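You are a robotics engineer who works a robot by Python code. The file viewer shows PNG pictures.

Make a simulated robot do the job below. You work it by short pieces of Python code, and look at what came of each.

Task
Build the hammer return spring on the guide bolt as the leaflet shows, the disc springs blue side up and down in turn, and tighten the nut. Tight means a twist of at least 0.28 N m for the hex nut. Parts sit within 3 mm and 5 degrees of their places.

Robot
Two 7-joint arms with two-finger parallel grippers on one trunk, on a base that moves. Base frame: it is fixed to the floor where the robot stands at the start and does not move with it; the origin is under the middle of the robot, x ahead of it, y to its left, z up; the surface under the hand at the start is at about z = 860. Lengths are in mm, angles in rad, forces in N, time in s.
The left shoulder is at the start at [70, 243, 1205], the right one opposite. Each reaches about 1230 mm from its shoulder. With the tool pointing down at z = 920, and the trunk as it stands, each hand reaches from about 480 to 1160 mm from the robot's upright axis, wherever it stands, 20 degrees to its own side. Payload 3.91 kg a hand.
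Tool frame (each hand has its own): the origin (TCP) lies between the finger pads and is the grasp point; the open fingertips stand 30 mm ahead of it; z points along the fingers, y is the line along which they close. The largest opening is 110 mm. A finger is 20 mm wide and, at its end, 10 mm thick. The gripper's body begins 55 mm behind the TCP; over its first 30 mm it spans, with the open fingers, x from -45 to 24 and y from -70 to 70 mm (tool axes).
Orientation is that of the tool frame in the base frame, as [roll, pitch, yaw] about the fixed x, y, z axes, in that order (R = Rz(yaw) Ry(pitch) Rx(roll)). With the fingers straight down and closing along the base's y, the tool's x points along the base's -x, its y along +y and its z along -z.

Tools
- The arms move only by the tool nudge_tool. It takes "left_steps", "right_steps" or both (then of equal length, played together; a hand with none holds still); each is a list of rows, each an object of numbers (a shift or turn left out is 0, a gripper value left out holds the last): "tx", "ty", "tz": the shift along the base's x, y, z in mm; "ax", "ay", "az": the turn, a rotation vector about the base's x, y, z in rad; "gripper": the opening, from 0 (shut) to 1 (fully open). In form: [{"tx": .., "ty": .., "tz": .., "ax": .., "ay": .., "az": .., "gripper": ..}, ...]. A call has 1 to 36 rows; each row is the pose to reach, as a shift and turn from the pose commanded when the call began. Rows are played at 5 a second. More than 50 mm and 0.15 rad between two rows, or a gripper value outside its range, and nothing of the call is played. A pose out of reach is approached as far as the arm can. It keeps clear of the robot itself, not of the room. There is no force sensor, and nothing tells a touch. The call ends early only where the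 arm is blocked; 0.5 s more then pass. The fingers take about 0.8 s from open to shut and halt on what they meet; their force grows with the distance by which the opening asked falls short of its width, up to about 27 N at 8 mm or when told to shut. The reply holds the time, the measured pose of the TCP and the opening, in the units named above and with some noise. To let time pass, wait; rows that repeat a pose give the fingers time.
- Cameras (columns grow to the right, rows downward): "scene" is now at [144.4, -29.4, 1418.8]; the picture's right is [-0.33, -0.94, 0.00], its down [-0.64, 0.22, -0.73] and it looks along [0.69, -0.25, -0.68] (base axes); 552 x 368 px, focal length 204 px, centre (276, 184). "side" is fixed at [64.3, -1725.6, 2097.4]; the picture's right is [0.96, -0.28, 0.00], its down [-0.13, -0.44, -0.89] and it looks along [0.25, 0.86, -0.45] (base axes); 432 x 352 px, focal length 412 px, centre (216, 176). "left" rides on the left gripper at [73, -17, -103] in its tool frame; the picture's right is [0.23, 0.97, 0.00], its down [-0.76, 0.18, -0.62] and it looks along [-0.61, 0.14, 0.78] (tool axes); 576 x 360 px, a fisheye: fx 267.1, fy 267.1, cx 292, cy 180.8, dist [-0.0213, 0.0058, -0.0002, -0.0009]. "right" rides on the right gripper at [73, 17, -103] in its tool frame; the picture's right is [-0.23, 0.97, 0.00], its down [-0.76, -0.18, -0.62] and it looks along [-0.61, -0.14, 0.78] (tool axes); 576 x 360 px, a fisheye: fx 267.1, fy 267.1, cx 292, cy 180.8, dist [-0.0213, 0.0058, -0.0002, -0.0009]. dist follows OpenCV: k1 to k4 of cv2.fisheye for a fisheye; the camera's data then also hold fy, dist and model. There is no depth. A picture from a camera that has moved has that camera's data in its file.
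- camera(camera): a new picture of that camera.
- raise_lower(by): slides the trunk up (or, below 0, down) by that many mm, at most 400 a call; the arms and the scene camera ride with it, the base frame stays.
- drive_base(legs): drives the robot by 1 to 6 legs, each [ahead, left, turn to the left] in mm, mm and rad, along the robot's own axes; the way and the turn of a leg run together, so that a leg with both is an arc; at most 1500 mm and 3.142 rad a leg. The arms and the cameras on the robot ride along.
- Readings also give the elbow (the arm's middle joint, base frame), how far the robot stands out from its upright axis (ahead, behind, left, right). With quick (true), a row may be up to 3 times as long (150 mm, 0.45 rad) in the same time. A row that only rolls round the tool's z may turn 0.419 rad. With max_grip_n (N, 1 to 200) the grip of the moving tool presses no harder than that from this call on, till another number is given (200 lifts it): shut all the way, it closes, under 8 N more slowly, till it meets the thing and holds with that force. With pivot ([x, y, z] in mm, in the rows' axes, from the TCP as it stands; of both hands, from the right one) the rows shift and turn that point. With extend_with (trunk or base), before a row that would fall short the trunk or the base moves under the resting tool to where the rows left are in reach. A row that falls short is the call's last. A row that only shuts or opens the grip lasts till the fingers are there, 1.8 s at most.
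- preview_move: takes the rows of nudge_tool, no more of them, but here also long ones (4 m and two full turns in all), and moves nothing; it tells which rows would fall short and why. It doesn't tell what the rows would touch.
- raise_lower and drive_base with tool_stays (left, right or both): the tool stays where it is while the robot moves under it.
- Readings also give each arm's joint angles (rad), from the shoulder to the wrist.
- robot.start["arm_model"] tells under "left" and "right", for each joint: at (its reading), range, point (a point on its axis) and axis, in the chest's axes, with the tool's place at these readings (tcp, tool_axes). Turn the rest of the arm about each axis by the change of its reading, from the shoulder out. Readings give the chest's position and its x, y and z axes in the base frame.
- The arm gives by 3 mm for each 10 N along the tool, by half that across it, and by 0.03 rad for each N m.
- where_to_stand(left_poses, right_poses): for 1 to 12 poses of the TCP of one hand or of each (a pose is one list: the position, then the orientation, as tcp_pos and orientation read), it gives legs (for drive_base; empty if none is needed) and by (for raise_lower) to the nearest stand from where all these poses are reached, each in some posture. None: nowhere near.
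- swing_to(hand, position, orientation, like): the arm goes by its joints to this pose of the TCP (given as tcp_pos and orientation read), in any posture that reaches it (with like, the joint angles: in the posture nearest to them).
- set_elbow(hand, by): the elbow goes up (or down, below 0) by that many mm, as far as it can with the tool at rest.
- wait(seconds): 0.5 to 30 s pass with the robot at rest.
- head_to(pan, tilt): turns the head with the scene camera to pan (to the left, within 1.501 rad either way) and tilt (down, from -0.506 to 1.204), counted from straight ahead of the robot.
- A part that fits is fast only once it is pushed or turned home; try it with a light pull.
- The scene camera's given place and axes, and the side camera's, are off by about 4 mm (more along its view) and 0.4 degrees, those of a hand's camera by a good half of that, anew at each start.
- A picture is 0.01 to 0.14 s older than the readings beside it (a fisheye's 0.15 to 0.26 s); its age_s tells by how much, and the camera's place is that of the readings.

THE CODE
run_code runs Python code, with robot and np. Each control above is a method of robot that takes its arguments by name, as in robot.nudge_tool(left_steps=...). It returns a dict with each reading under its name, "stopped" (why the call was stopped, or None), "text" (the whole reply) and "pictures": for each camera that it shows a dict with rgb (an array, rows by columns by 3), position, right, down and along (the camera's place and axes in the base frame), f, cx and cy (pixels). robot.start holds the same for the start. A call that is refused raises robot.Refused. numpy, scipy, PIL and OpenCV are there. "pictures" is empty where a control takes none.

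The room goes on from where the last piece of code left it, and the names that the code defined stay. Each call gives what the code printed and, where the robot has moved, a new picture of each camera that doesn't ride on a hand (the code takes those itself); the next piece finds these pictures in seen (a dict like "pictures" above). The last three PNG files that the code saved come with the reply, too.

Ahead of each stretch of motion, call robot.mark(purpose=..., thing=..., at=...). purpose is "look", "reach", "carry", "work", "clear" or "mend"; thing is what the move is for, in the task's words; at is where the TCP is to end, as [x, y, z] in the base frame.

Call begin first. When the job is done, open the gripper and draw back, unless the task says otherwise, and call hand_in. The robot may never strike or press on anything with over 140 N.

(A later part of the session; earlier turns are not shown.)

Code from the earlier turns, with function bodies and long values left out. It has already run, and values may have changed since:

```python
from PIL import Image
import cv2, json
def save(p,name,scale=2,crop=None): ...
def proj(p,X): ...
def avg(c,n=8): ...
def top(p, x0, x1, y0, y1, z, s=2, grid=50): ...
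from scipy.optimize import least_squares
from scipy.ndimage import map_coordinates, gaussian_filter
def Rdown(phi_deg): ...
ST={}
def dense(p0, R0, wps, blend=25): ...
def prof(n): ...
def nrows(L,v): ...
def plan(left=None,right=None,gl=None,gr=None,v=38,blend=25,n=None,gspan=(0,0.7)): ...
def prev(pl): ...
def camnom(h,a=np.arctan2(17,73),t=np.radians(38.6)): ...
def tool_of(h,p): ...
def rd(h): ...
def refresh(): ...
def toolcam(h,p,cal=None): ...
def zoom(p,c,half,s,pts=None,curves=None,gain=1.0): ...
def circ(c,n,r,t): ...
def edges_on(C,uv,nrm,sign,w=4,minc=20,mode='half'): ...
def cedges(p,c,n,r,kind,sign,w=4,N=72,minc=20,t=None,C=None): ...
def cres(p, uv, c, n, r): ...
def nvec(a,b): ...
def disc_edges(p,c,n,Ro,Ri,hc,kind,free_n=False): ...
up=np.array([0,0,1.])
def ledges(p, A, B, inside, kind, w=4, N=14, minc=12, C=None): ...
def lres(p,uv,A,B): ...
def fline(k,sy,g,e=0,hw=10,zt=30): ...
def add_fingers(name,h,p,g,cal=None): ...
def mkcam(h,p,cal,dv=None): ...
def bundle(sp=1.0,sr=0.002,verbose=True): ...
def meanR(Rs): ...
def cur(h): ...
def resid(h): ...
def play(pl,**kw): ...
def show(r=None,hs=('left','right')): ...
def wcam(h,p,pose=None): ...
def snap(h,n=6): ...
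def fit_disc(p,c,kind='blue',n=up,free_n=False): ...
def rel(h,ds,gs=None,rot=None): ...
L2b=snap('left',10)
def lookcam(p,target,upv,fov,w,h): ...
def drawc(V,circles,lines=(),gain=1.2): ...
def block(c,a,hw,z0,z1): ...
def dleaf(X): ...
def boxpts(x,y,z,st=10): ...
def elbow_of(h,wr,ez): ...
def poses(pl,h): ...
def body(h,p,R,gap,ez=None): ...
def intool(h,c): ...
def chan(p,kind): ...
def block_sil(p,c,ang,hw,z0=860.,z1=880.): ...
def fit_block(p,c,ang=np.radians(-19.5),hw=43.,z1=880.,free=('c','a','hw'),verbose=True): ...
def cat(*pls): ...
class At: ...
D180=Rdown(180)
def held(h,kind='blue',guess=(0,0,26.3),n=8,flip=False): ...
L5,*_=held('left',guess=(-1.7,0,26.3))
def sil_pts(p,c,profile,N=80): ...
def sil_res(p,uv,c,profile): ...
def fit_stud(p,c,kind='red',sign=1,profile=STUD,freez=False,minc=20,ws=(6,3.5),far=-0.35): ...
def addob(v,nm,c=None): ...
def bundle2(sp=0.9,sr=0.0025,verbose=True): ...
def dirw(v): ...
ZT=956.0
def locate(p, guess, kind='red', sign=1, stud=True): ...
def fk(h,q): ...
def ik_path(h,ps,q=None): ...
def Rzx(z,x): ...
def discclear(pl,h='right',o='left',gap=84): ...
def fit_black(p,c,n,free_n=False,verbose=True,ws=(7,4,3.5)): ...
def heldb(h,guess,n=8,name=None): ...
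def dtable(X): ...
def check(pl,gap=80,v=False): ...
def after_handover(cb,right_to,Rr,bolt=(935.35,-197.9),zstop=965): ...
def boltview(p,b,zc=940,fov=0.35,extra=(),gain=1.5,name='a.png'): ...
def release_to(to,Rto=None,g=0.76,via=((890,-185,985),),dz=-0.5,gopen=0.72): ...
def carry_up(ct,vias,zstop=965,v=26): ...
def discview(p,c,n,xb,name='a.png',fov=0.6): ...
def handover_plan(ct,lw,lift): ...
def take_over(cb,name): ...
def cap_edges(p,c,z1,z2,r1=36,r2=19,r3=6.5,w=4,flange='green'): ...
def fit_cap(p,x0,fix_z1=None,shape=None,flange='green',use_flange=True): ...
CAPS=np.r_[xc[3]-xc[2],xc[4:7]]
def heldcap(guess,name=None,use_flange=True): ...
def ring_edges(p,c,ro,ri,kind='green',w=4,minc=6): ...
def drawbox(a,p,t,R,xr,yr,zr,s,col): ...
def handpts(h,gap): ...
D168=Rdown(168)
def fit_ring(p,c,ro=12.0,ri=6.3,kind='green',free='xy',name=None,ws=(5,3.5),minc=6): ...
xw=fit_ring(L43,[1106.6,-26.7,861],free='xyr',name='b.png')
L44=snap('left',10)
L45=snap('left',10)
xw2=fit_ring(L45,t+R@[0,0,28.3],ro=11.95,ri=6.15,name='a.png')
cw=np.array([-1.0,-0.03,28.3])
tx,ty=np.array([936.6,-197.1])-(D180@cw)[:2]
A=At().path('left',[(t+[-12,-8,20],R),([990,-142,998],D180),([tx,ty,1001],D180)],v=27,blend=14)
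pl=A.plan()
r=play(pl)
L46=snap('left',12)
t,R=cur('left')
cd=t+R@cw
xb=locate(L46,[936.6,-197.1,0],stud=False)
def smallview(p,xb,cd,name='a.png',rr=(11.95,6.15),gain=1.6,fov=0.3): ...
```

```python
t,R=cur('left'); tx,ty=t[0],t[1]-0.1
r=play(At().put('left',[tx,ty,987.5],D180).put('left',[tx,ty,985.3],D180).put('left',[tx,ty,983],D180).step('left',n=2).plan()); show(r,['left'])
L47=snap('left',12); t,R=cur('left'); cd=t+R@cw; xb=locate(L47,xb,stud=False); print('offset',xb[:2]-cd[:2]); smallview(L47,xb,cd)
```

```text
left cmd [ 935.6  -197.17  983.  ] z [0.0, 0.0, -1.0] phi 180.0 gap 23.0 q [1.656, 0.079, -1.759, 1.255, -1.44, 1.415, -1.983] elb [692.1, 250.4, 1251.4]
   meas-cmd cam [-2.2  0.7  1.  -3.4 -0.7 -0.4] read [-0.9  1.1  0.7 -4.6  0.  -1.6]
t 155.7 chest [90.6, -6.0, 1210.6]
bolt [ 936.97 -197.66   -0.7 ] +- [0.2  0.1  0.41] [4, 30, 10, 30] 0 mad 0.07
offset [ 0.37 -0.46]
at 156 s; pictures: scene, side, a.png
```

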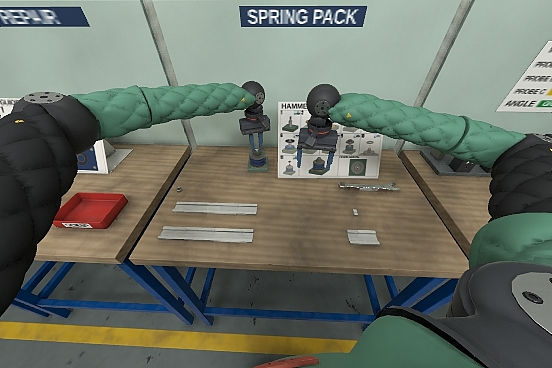

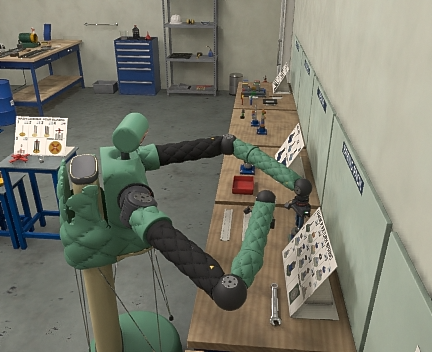

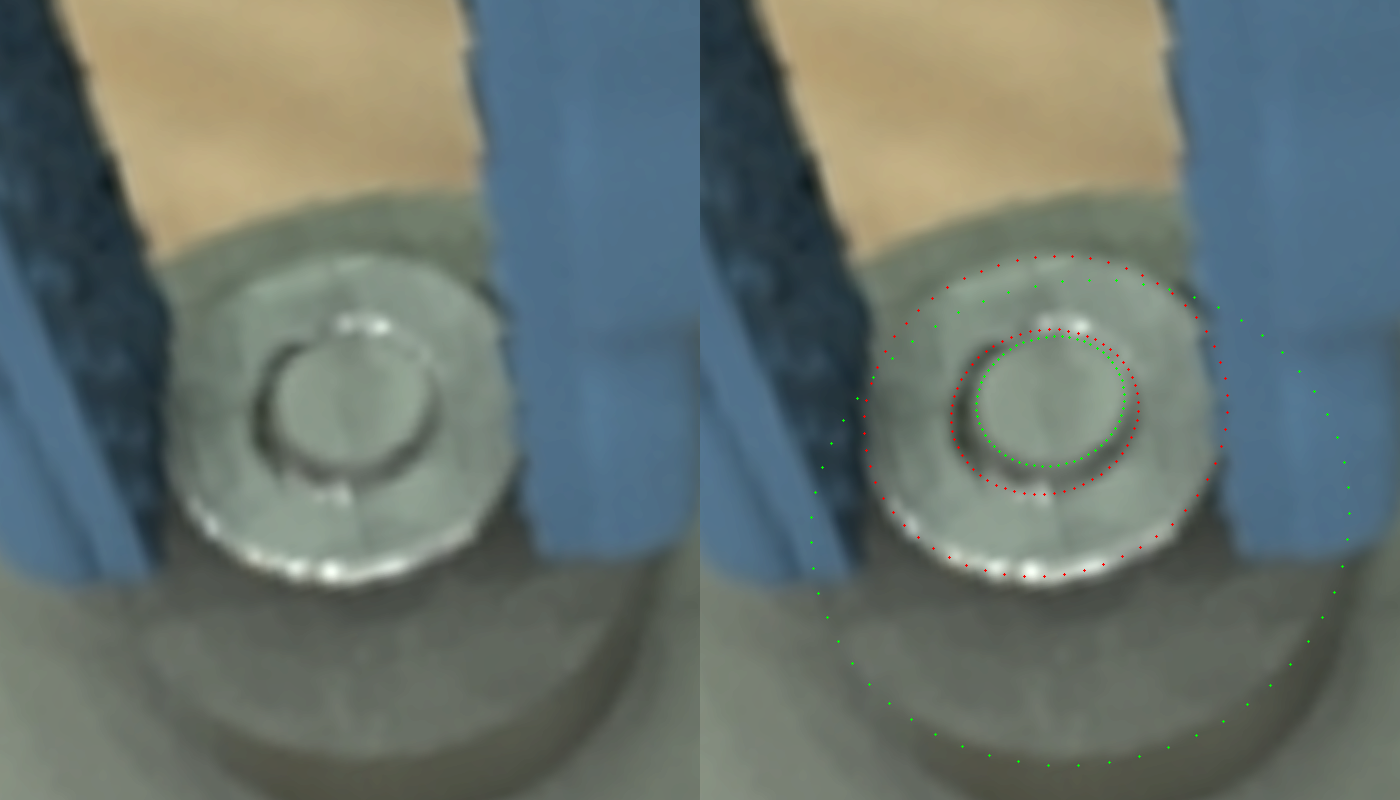

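```python
t,R=cur('left'); tx,ty=t[0]+0.2,t[1]-0.3
r=play(At().path('left',[([tx,ty,970.3],D180)],v=4.5).step('left').plan()); show(r,['left'])
L48=snap('left',12); t,R=cur('left'); cd=t+R@cw; xb=locate(L48,xb,stud=False); print('offset',xb[:2]-cd[:2],'tips true',t[2]-30-xb[2]); smallview(L48,xb,cd,fov=0.4)
```

```text
left cmd [ 935.8  -197.47  970.3 ] z [0.0, 0.0, -1.0] phi 180.0 gap 23.0 q [1.644, 0.073, -1.765, 1.246, -1.447, 1.408, -1.986] elb [692.3, 245.9, 1243.8]
   meas-cmd cam [-2.6  0.7  2.9 -1.4  0.9 -1.4] read [-1.1  0.6  4.4  0.6  1.  -2.6]
t 157.0 chest [90.8, -5.4, 1212.1]
bolt [ 937.03 -197.55   -2.82] +- [0.19 0.09 0.38] [4, 30, 9, 30] 0 mad 0.07
offset [ 0.23 -0.05] tips true 943.123365421452
at 157 s; pictures: scene, side, a.png
```

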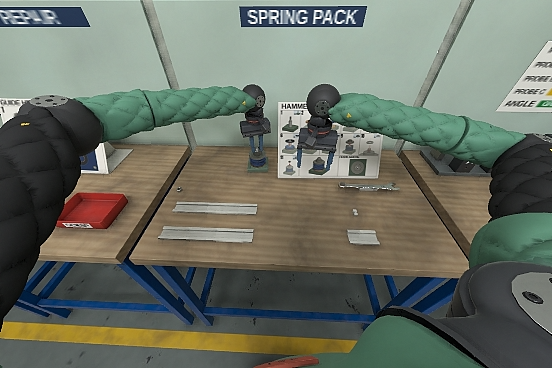

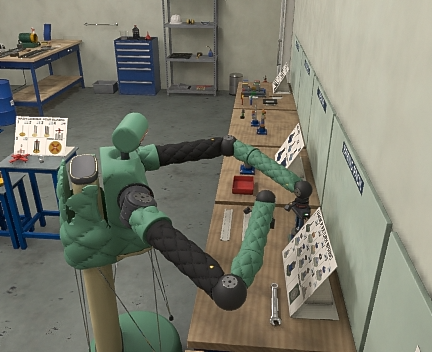

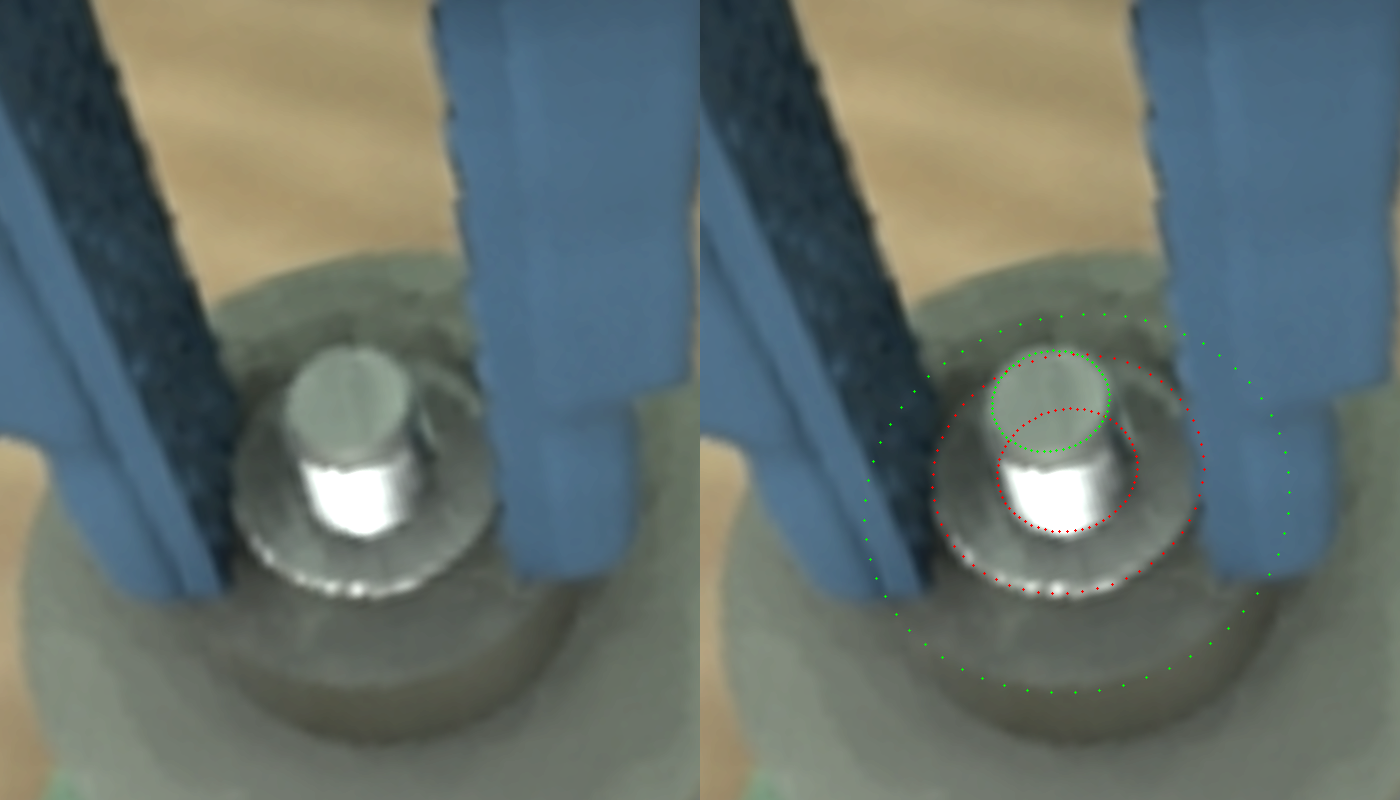

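```python
r=play(At().step('left',(0,0,2.3)).step('left',g=0.24).step('left',g=0.32).step('left',g=0.40).step('left',n=1).plan()); show(r,['left'])
L49=snap('left',14); t,R=cur('left'); xb=locate(L49,[936.9,-197.5,-0.5],stud=False)
xc,E=fit_cap(L49,np.r_[xb[:2],927+xb[2],940.5+xb[2],CAPS[1:]],shape=CAPS); print('boss top true',xc[3]-xb[2])
def sideprofile(p,xb,circles,name='a.png',fov=0.45,gain=1.7,zc=945):
    V=lookcam(p,[xb[0],xb[1],zc+xb[2]],[0,0,1],fov,800,900); a=np.clip(V['rgb']*gain,0,255).astype(np.uint8); b_=a.copy()
    for (z,r_,col) in circles:
        for u,v in proj(V,circ([xb[0],xb[1],z+xb[2]],up,r_,np.linspace(0,2*np.pi,70))): cv2.circle(b_,(int(round(u)),int(round(v))),1,col,-1)
    Image.fromarray(np.hstack([a,b_])).save(name)
sideprofile(L49,xb,[(956,4.85,(0,255,0)),(941,19,(0,255,0)),(927,36,(0,255,0)),(943.5,12,(255,0,0)),(941,12,(255,255,0))])
```

```text
left cmd [ 935.8  -197.47  972.6 ] z [0.0, 0.0, -1.0] phi 180.0 gap 43.8 q [1.646, 0.073, -1.765, 1.248, -1.447, 1.41, -1.984] elb [692.3, 245.9, 1243.8]
   meas-cmd cam [-2.2  1.4  0.   1.2  2.7 -1.1] read [-1.8  1.4  1.2  1.6  3.  -2.6]
t 158.2 chest [91.6, -5.6, 1212.1]
bolt [ 936.97 -197.64    0.8 ] +- [0.19 0.09 0.39] [3, 30, 9, 30] 0 mad 0.07
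cap [ 936.91 -196.92  928.11  941.47   36.22   19.19    6.37] [30, 66, 7] mad 0.15
boss top true 940.6740818530569
at 158 s; pictures: scene, side, a.png
```

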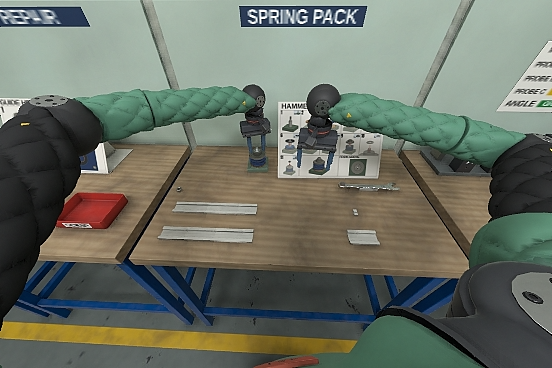

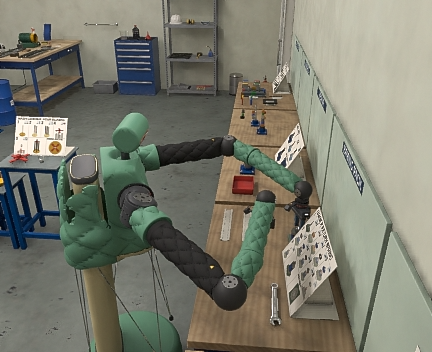

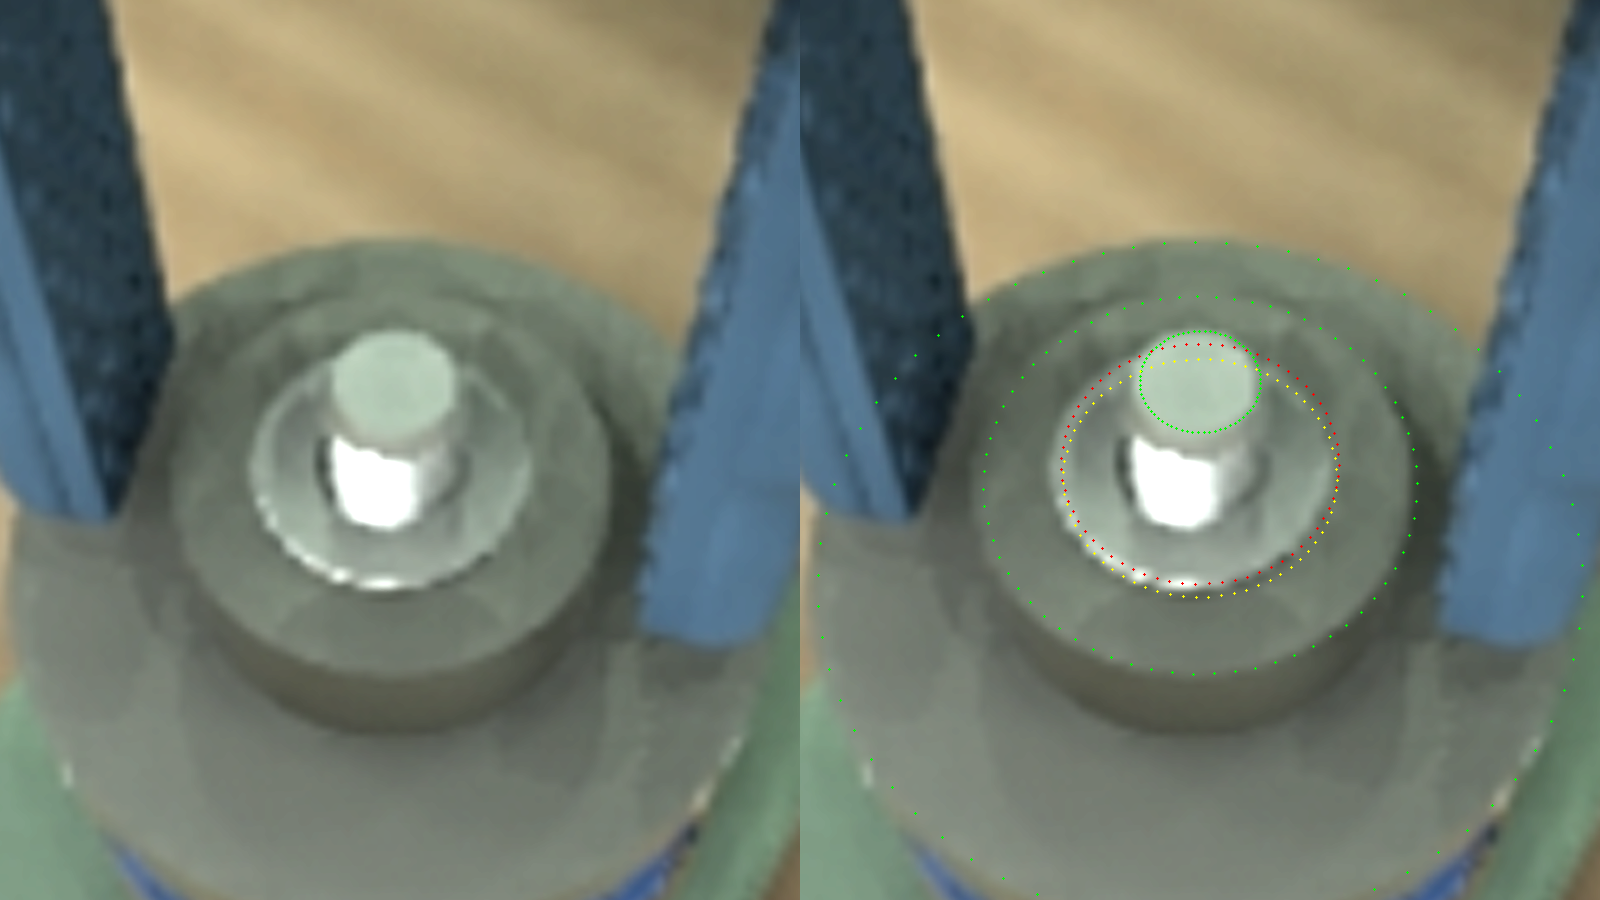

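```python
def hexlines(c,ang,af):
    out=[]
    for k in range(6):
        a=ang+k*np.pi/3; n_=np.array([np.cos(a),np.sin(a),0]); t_=np.array([-np.sin(a),np.cos(a),0]); m=np.array(c,float)+n_*af/2
        out.append((m-t_*3.2,m+t_*3.2,np.array(c,float)))
    return out
def fit_hex(p,c,ang=None,af=18.4,free='',name=None,kind='grey',ws=(3.5,3),use_hole=True,minc=15):
    c=np.array(c,float); C=chan(p,kind)
    if ang is None:
        sc=[]; As=np.radians(np.arange(0,60,2.))
        for a in As:
            v=0
            for A,B,I in hexlines(c,a,af):
                X=np.linspace(A,B,7); n_=((A+B)/2-I)/(af/2)
                for d,sg in((-0.9,1),(0.9,-1)): uv=proj(p,X+n_*d); v+=sg*map_coordinates(C,[uv[:,1],uv[:,0]],order=1).sum()
            sc.append(v)
        ang=As[int(np.argmax(sc))]
    x=np.r_[c,ang,af]
    for w in ws:
        E=[ledges(p,A,B,I,None,w=w,N=8,minc=minc,C=C) for A,B,I in hexlines(x[:3],x[3],x[4])]
        f=lambda x:np.concatenate([lres(p,e,A,B) for e,(A,B,I) in zip(E,hexlines(x[:3],x[3],x[4]))]+[(x-np.r_[c,ang,af])*[0.02,0.02,0.02 if 'z' in free else 30,0.1,0.02 if 'r' in free else 30]])
        s=least_squares(f,x,loss='soft_l1',f_scale=0.3); x=s.x
    print('hex',x[:3],'flat normal %.1f'%(np.degrees(x[3])%60),'af %.2f'%x[4],[len(e) for e in E],'mad %.2f'%np.median(np.abs(s.fun)))
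    if name:
        a,_=zoom(p,proj(p,x[:3]),32,14,curves=[e for e in E if len(e)],gain=1.3); Image.fromarray(a).save(name)
    return x
L5w=wcam('left',L5['raw'],L5['pose']); L2w=wcam('left',L2b['raw'],L2b['pose'])
Image.fromarray(np.hstack([top(p,868,912,116,160,870.3,14,grid=10) for p in(L2w,L5w)])).save('a.png')
xh=fit_hex(L2w,[889,140,870.3],free='r',name='b.png'); xh2=fit_hex(L5w,[890,139,870.3],free='r')
```

```text
hex [887.39 138.18 870.3 ] flat normal 40.6 af 18.58 [5, 7, 8, 8, 8, 8] mad 0.10
hex [888.49 137.84 870.3 ] flat normal 41.0 af 18.48 [5, 8, 8, 8, 8, 8] mad 0.11
at 158 s; pictures: a.png, b.png
```

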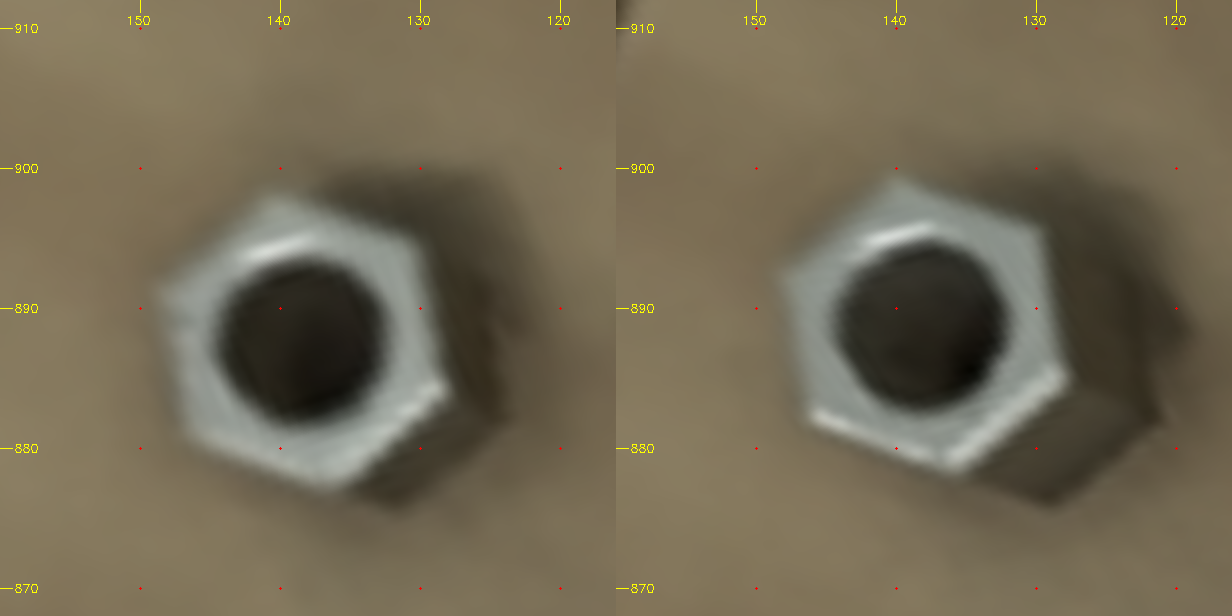

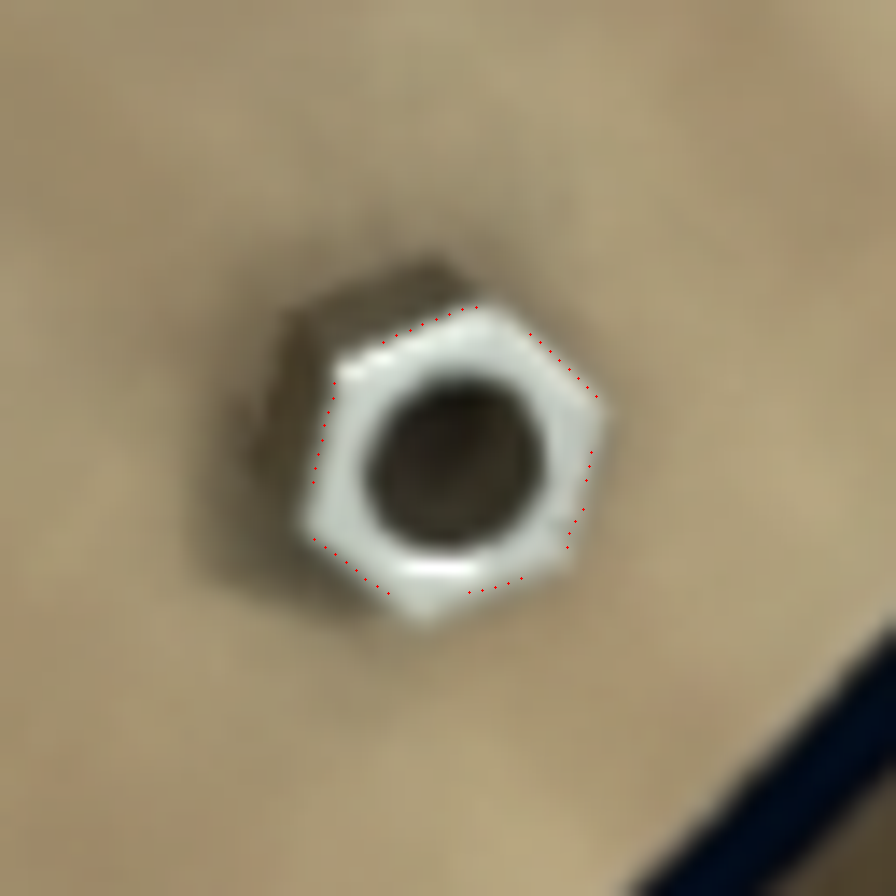

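```python
D191=Rdown(191); t,R=cur('left')
A=At(); A.path('left',[(t+[0,0,32],R),([915,-100,1030],R),([830,400,1080],Rdown(180))],v=42,blend=20,g=0.6)
A.hold('right',4); A.path('right',[([820,-10,1005],Rdown(180)),([888,138,965],D191),([888,138,940],D191)],v=38,blend=20,g=0.33); A.step('right',n=2)
pl=A.plan(); o=check(pl,60); print(o[:,-1].round()); pv=robot.preview_move(**pl)['text']; print(pv)
```

```text
clear L leaf hand/arm 27/70 wall 111 table hand/arm 93/268 | R leaf 132/147 wall 268 table 50/164 | between 116
   left end q [ 1.84  1.1  -1.78  1.83 -1.45  1.56 -2.42] elbow [ 419.  703. 1281.] j7 range -2.42 -1.97 j4 max 1.84
   right end q [ 1.33  0.19 -1.37  1.46 -1.83  1.69 -2.11] elbow [ 672. -315. 1089.] j7 range -2.11 -1.6 j4 max 2.21
[116. 118. 130. 155. 175. 188. 194. 192. 192. 193. 194. 195. 197. 202. 208. 210. 203. 190. 173. 160. 159. 161. 161. 161.]
every row is in reach
at 158 s; pictures: scene, side
```

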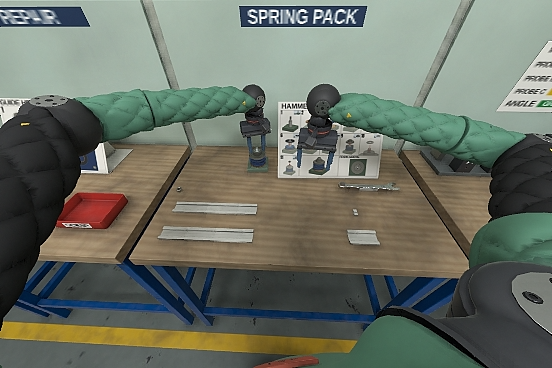

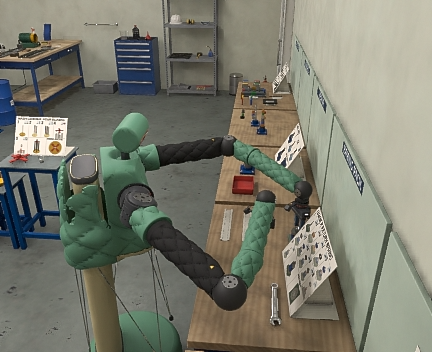

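```python
robot.mark(purpose='reach',thing='hex nut',at=[888,138,892])
r=play(pl); show(r)
R26=snap('right',12); xh=fit_hex(R26,[889,137,870.3],free='r',name='b.png'); save(R26,'a.png',2)
S=avg('scene',8)
```

```text
left cmd [ 830.  400. 1080.] z [0.0, 0.0, -1.0] phi 180.0 gap 65.7 q [1.862, 1.091, -1.803, 1.845, -1.44, 1.557, -2.398] elb [421.7, 704.5, 1283.0]
   meas-cmd cam [-2.4  0.4 -0.4 -4.   3.1  4.9] read [-1.9  0.5  0.8 -2.6  3.   2.6]
right cmd [888. 138. 940.] z [0.0, 0.0, -1.0] phi 191.0 gap 36.7 q [1.365, 0.216, -1.414, 1.475, -1.791, 1.656, -2.1] elb [673.4, -321.4, 1104.6]
   meas-cmd cam [-1.3  0.1  0.8 -1.8  1.2 -2.7] read [-1.6  0.7  1.3 -1.6 -0.3 -2.4]
t 163.9 chest [92.1, 4.7, 1206.2]
hex [888.47 138.91 870.3 ] flat normal 40.0 af 18.70 [7, 8, 8, 8, 8, 7] mad 0.12
at 164 s; pictures: scene, side, b.png, a.png
```

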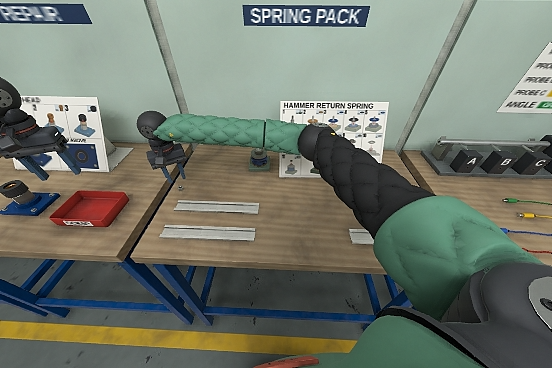

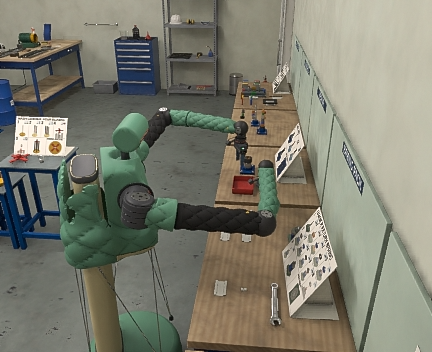

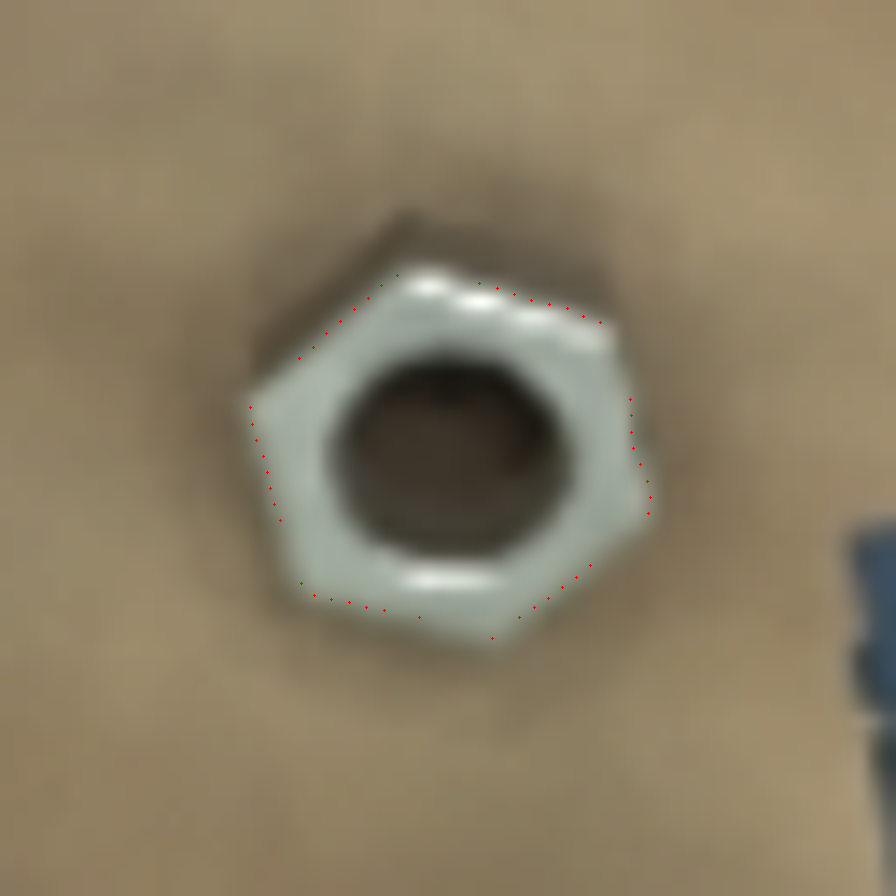

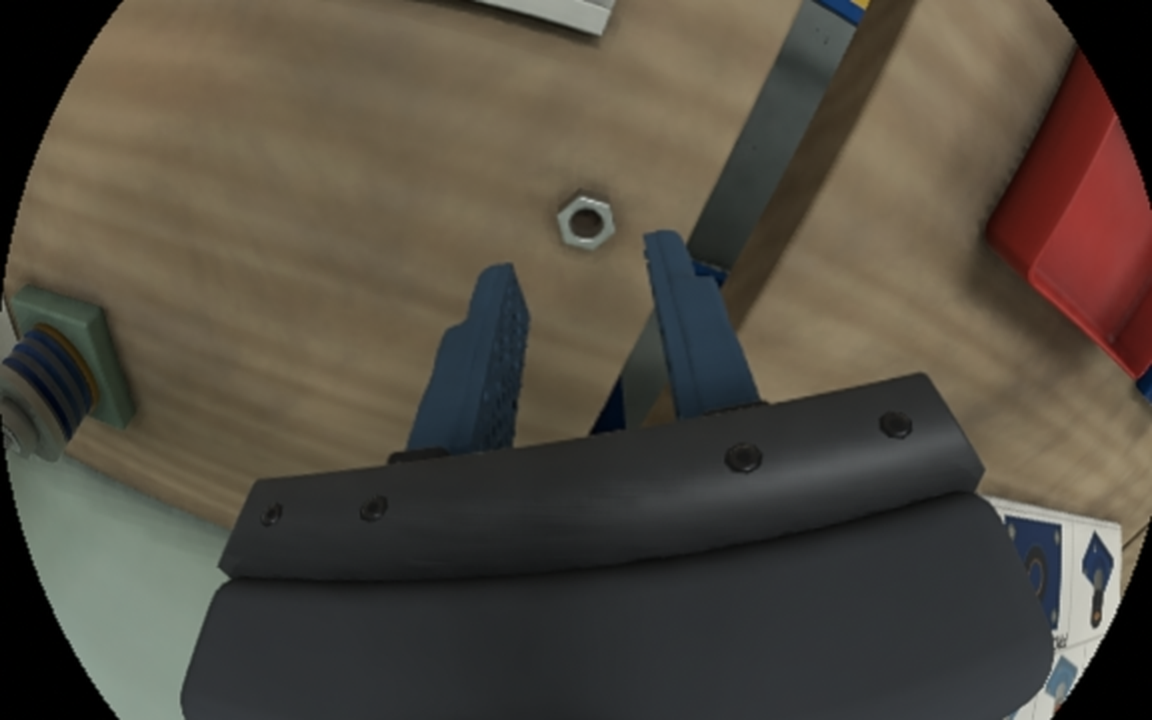

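```python
D190=Rdown(190.3)
r=play(At().path('right',[([xh[0],xh[1],903],D190),([xh[0],xh[1],890.3],D190)],g=0.27,v=13,blend=4).step('right',n=2).plan()); show(r,['right'])
R27=snap('right',12); xh2=fit_hex(R27,xh[:3],xh[3],af=xh[4],free='r',name='a.png'); print(intool('right',xh2[:3]))
xh3=fit_hex(R27,xh[:3],xh[3],af=xh[4],free='z'); print(intool('right',xh3[:3]))
e=cedges(R27,xh2[:3],up,6,'grey',-1,3.5,N=40); s=least_squares(lambda x:cres(R27,e,[x[0],x[1],xh2[2]],up,x[2]),[xh2[0],xh2[1],6],loss='soft_l1',f_scale=0.3); print('hole',s.x)
```

```text
right cmd [888.47 138.91 890.3 ] z [0.0, 0.0, -1.0] phi 190.3 gap 30.4 q [1.321, 0.213, -1.447, 1.454, -1.827, 1.6, -2.105] elb [671.1, -321.2, 1077.5]
   meas-cmd cam [-1.  -0.  -0.3  2.9  2.3  3.6] read [-1.5  1.2  0.   4.9 -1.1  0.8]
t 165.7 chest [92.1, 4.9, 1206.2]
hex [887.91 140.32 870.3 ] flat normal 39.5 af 18.88 [8, 8, 8, 8, 8, 7] mad 0.07
[ 0.3   1.49 20.  ]
hex [887.16 140.34 871.54] flat normal 39.5 af 18.70 [8, 8, 8, 8, 8, 7] mad 0.08
[ 1.03  1.64 18.76]
hole [888.02 140.16   6.05]
at 166 s; pictures: scene, side, a.png
```

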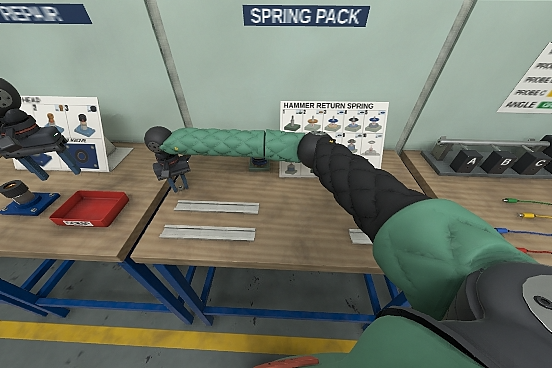

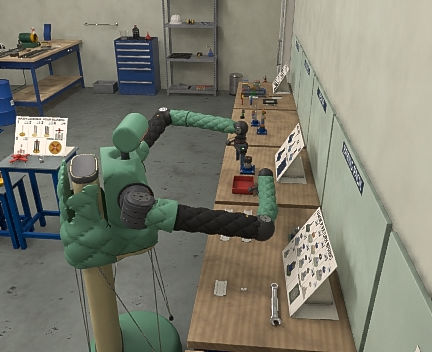

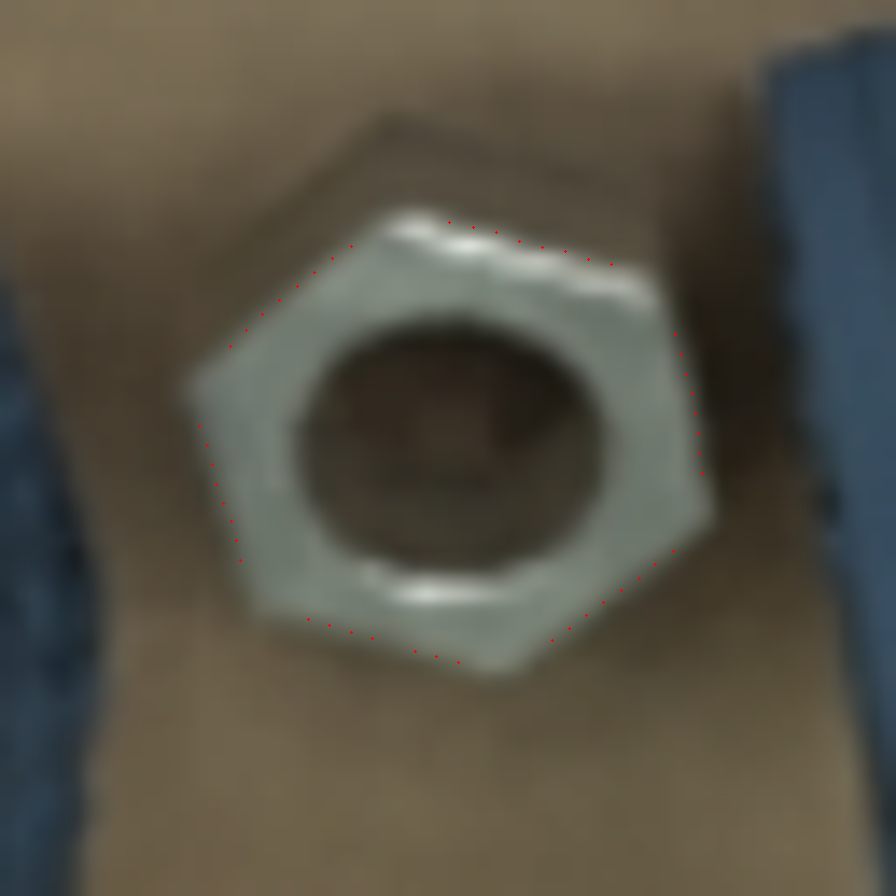

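```python
r=play(At().step('right',(0,0.7,0.3),g=0.05).plan(),max_grip_n=20); print(ST['right_finger_gap'])
def heldnut(name=None,z=20.0):
    p=snap('right',12); t,R=cur('right'); c=t+R@[0,0,z]; ang=np.arctan2(R[1,1],R[0,1])
    e=cedges(p,c,up,6.05,'grey',-1,4,N=48); s=least_squares(lambda x:cres(p,e,[x[0],x[1],c[2]],up,x[2]),[c[0],c[1],6.05],loss='soft_l1',f_scale=0.3)
    c=np.r_[s.x[:2],c[2]]; print('hole in tool',intool('right',c),'r %.2f'%s.x[2],len(e))
    x=fit_hex(p,c,ang,af=18.88,name=name); print('hex in tool',intool('right',x[:3]),'angle off %.1f'%np.degrees(x[3]-ang))
    return p,intool('right',c),intool('right',x[:3])
R28,cn,cn2=heldnut('a.png')
assert 17<ST['right_finger_gap']<20
PH0=212.; DS=Rdown(PH0); t,R=cur('right'); cnut=np.array([(cn[0]+cn2[0])/2,0.05,20.])
tx,ty=np.array([935.8,-197.9])-(DS@cnut)[:2]
A=At().path('right',[(t+[0,-4,22],R),([920,-110,996],Rdown(206)),([tx,ty,1001],DS)],v=33,blend=14); A.path('right',[([tx,ty,989],DS)],v=7); A.step('right',n=2)
pl=A.plan(); o=check(pl,20); pv=robot.preview_move(**pl)['text']; print(pv)
```

```text
18.4
hole in tool [-0.08  0.42 20.  ] r 6.06 47
hex [888.36 140.37 870.6 ] flat normal 40.8 af 18.88 [0, 8, 8, 5, 5, 8] mad 0.11
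hex in tool [-0.03  0.77 20.  ] angle off 0.5
clear L leaf hand/arm 634/679 wall 411 table hand/arm 190/361 | R leaf 28/58 wall 105 table 8/159 | between 166
   right end q [ 1.4   0.7  -1.37  1.6  -1.69  1.67 -2.81] elbow [ 581. -557. 1144.] j7 range -2.81 -2.1 j4 max 1.62
every row is in reach
at 167 s; pictures: scene, side, a.png
```

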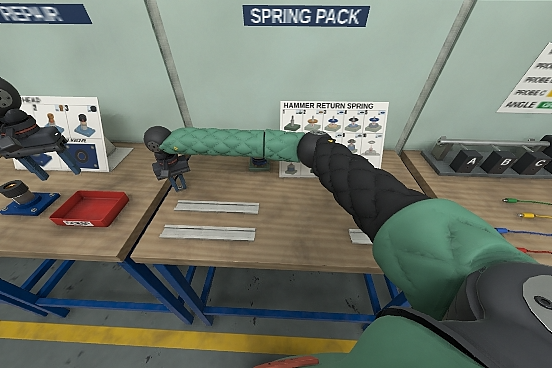

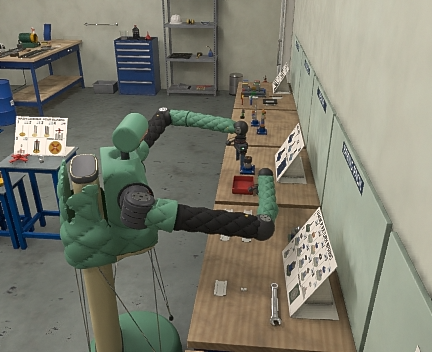

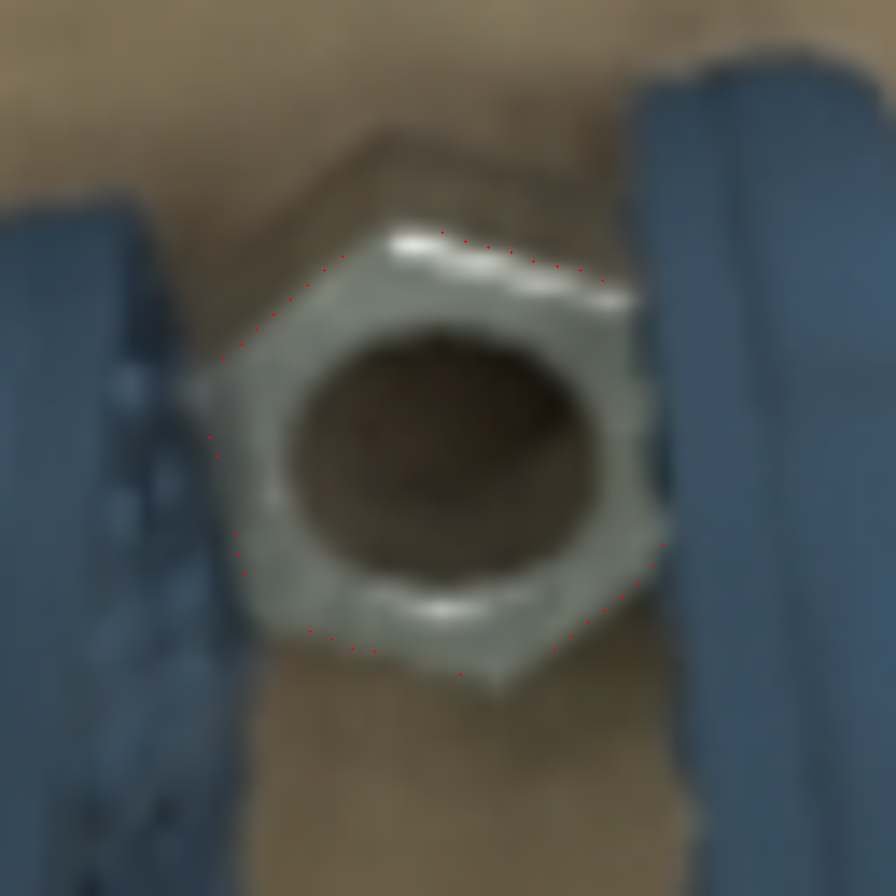

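```python
robot.mark(purpose='carry',thing='hex nut onto the stud',at=[float(tx),float(ty),984])
r=play(pl); show(r,['right'])
R29,cn,cn2=heldnut(z=20.5); t,R=cur('right'); cd=t+R@cn
xb=locate(R29,[935.8,-197.9,-1],stud=False); print('offset',xb[:2]-cd[:2],'nut bottom true',t[2]-30.5-xb[2])
xc,E=fit_cap(R29,np.r_[xb[:2],927.3+xb[2],940.7+xb[2],CAPS[1:]],shape=CAPS)
def nutview(p,xb,cd,name='a.png',gain=1.6,fov=0.36):
    V=lookcam(p,[xb[0],xb[1],952+xb[2]],[0,0,1],fov,700,850); a=np.clip(V['rgb']*gain,0,255).astype(np.uint8); b_=a.copy(); b=list(xb[:2]); dz=xb[2]
    for cc,r_,col in[(cd,6.05,(255,0,0)),(b+[940.8+dz],19.1,(0,255,0)),(b+[943.3+dz],12,(255,255,0)),(b+[ZT+dz],4.85,(0,255,0))]:
        for u,v in proj(V,circ(cc,up,r_,np.linspace(0,2*np.pi,60))): cv2.circle(b_,(int(round(u)),int(round(v))),1,col,-1)
    Image.fromarray(np.hstack([a,b_])).save(name)
nutview(R29,xb,cd); save(R29,'b.png',2.4)
```

```text
right cmd [ 935.78 -197.97  989.  ] z [-0.0, -0.0, -1.0] phi 212.0 gap 18.4 q [1.4, 0.7, -1.363, 1.613, -1.703, 1.663, -2.808] elb [579.2, -564.0, 1141.2]
   meas-cmd cam [-1.5  0.7  1.1  3.   1.  -0.8] read [-1.2  1.2  1.7  0.8  1.7  0.1]
t 170.6 chest [92.1, 2.6, 1209.8]
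hole in tool [-0.28  0.4  20.5 ] r 6.01 22
hex [ 935.53 -196.87  968.5 ] flat normal 2.9 af 18.88 [0, 7, 8, 4, 0, 2] mad 0.12
hex in tool [-0.37  1.06 20.5 ] angle off 0.9
bolt [ 937.16 -198.26   -0.71] +- [0.24 0.17 0.57] [5, 30, 9, 30] 0 mad 0.05
offset [ 1.35 -0.77] nut bottom true 959.2067845070892
cap [ 937.47 -197.51  926.12  939.48   36.22   19.19    6.37] [29, 37, 5] mad 0.19
at 171 s; pictures: scene, side, a.png, b.png
```

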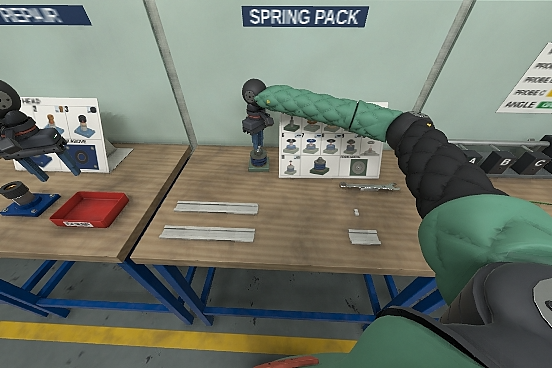

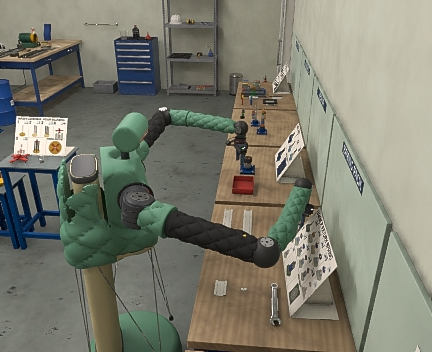

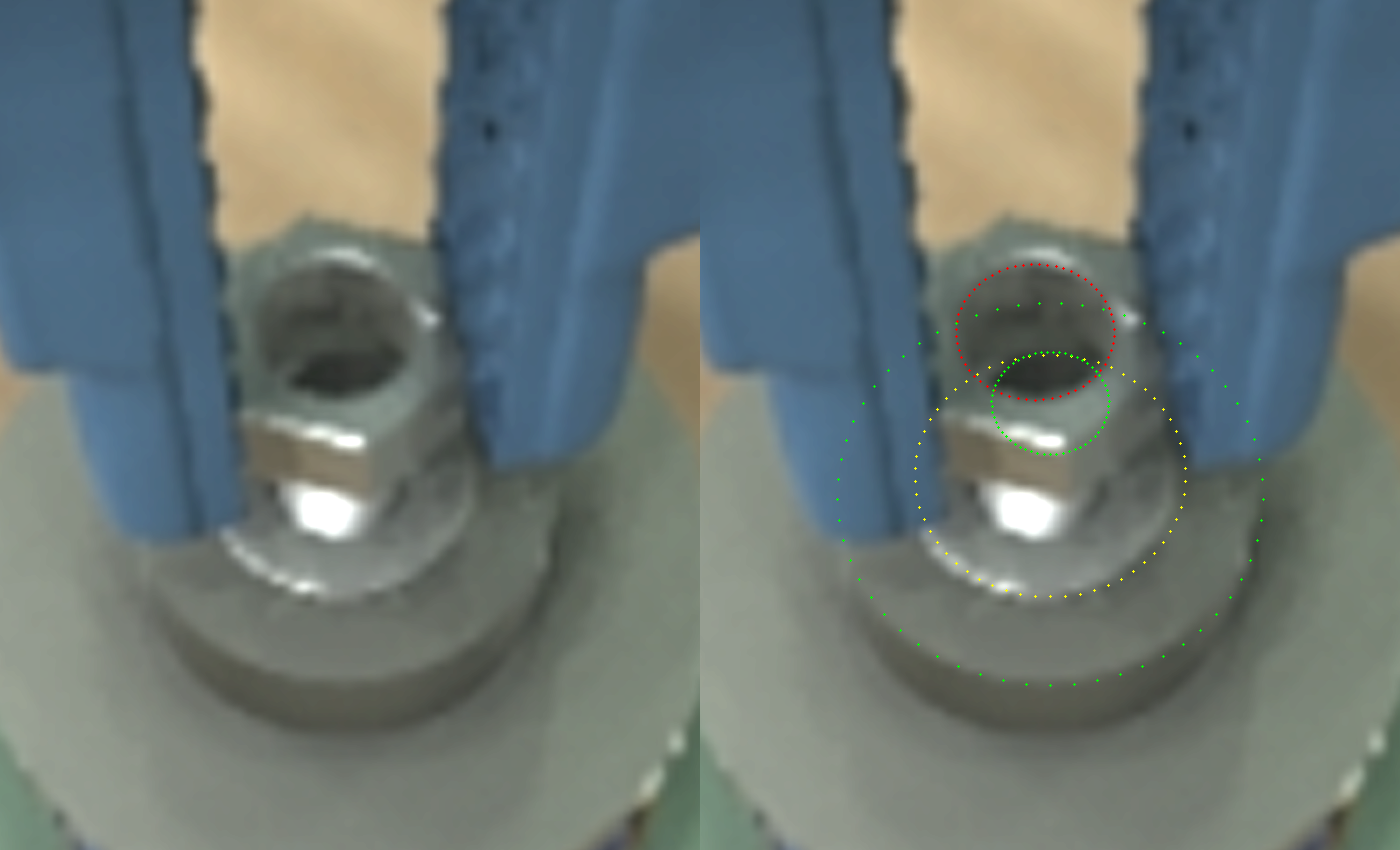

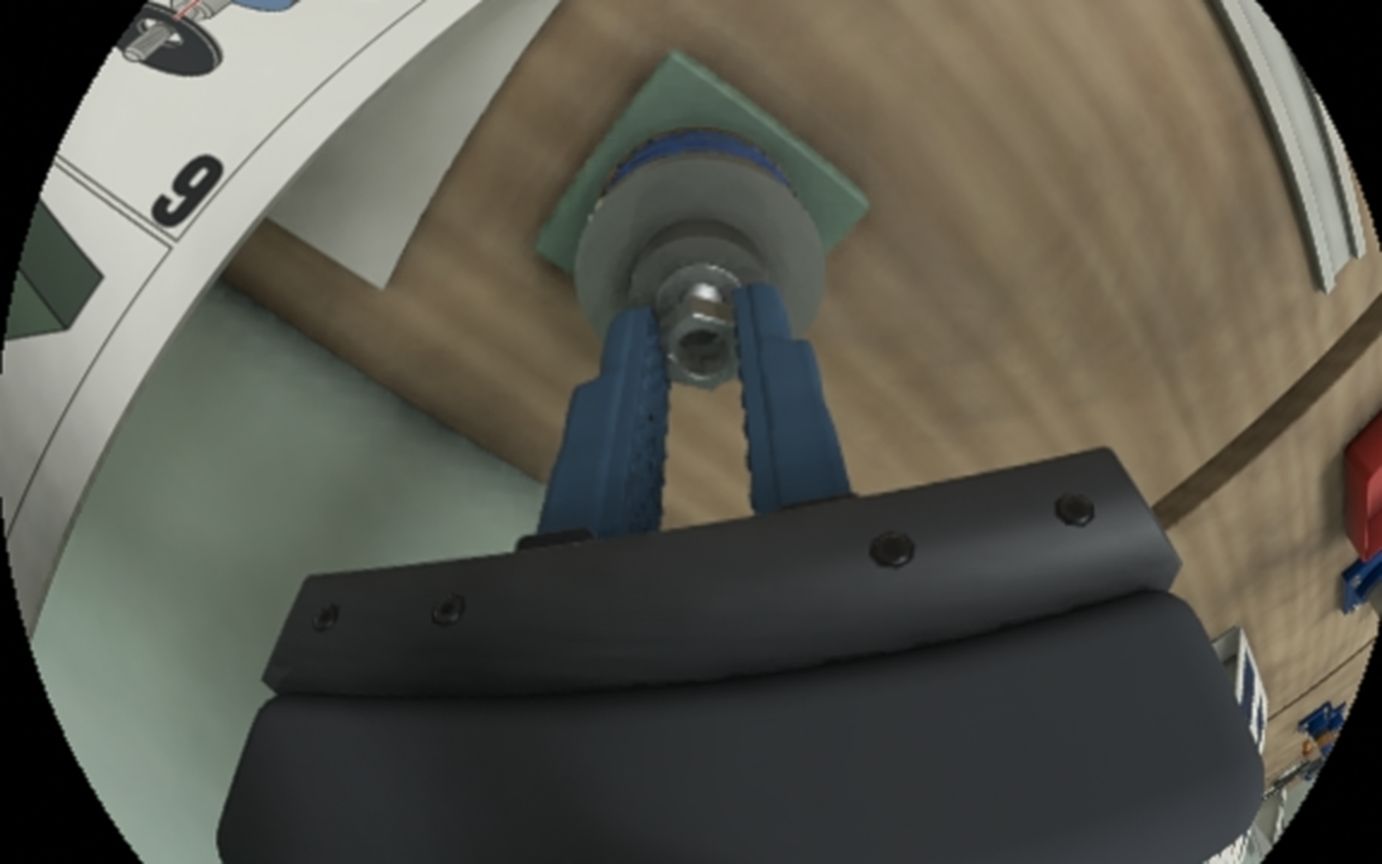

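```python
cnut=np.array([-0.3,0.35,20.5])
def where(p,guess):
    xb=locate(p,guess,stud=False); xc,E=fit_cap(p,np.r_[xb[:2],927.3+xb[2],940.7+xb[2],CAPS[1:]],shape=CAPS)
    return xb,xc
t,R=cur('right'); tx,ty=t[0]+1.4,t[1]-0.45
r=play(At().put('right',[tx,ty,988.3],DS).put('right',[tx,ty,987],DS).step('right',n=2).plan()); show(r,['right'])
R30=snap('right',12); t,R=cur('right'); cd=t+R@cnut; xb,xc=where(R30,xb); print('offset block',xb[:2]-cd[:2],'cap',xc[:2]-cd[:2],'nut bottom true',t[2]-30.5-xb[2]); nutview(R30,xb,cd)
```

```text
right cmd [ 937.18 -198.42  987.  ] z [0.0, 0.0, -1.0] phi 212.0 gap 18.4 q [1.398, 0.698, -1.365, 1.606, -1.702, 1.663, -2.812] elb [580.1, -562.0, 1139.8]
   meas-cmd cam [-1.1  0.8  1.3  1.8  2.5 -1.7] read [-2.9  1.5  2.4  1.5  4.4  0.1]
t 171.5 chest [90.2, 1.7, 1208.9]
bolt [ 938.   -198.02   -1.3 ] +- [0.24 0.18 0.6 ] [5, 30, 8, 30] 0 mad 0.06
cap [ 938.23 -197.23  925.51  938.88   36.22   19.19    6.37] [30, 39, 4] mad 0.12
offset block [ 0.75 -0.06] cap [0.98 0.74] nut bottom true 957.8046496536319
at 172 s; pictures: scene, side, a.png
```

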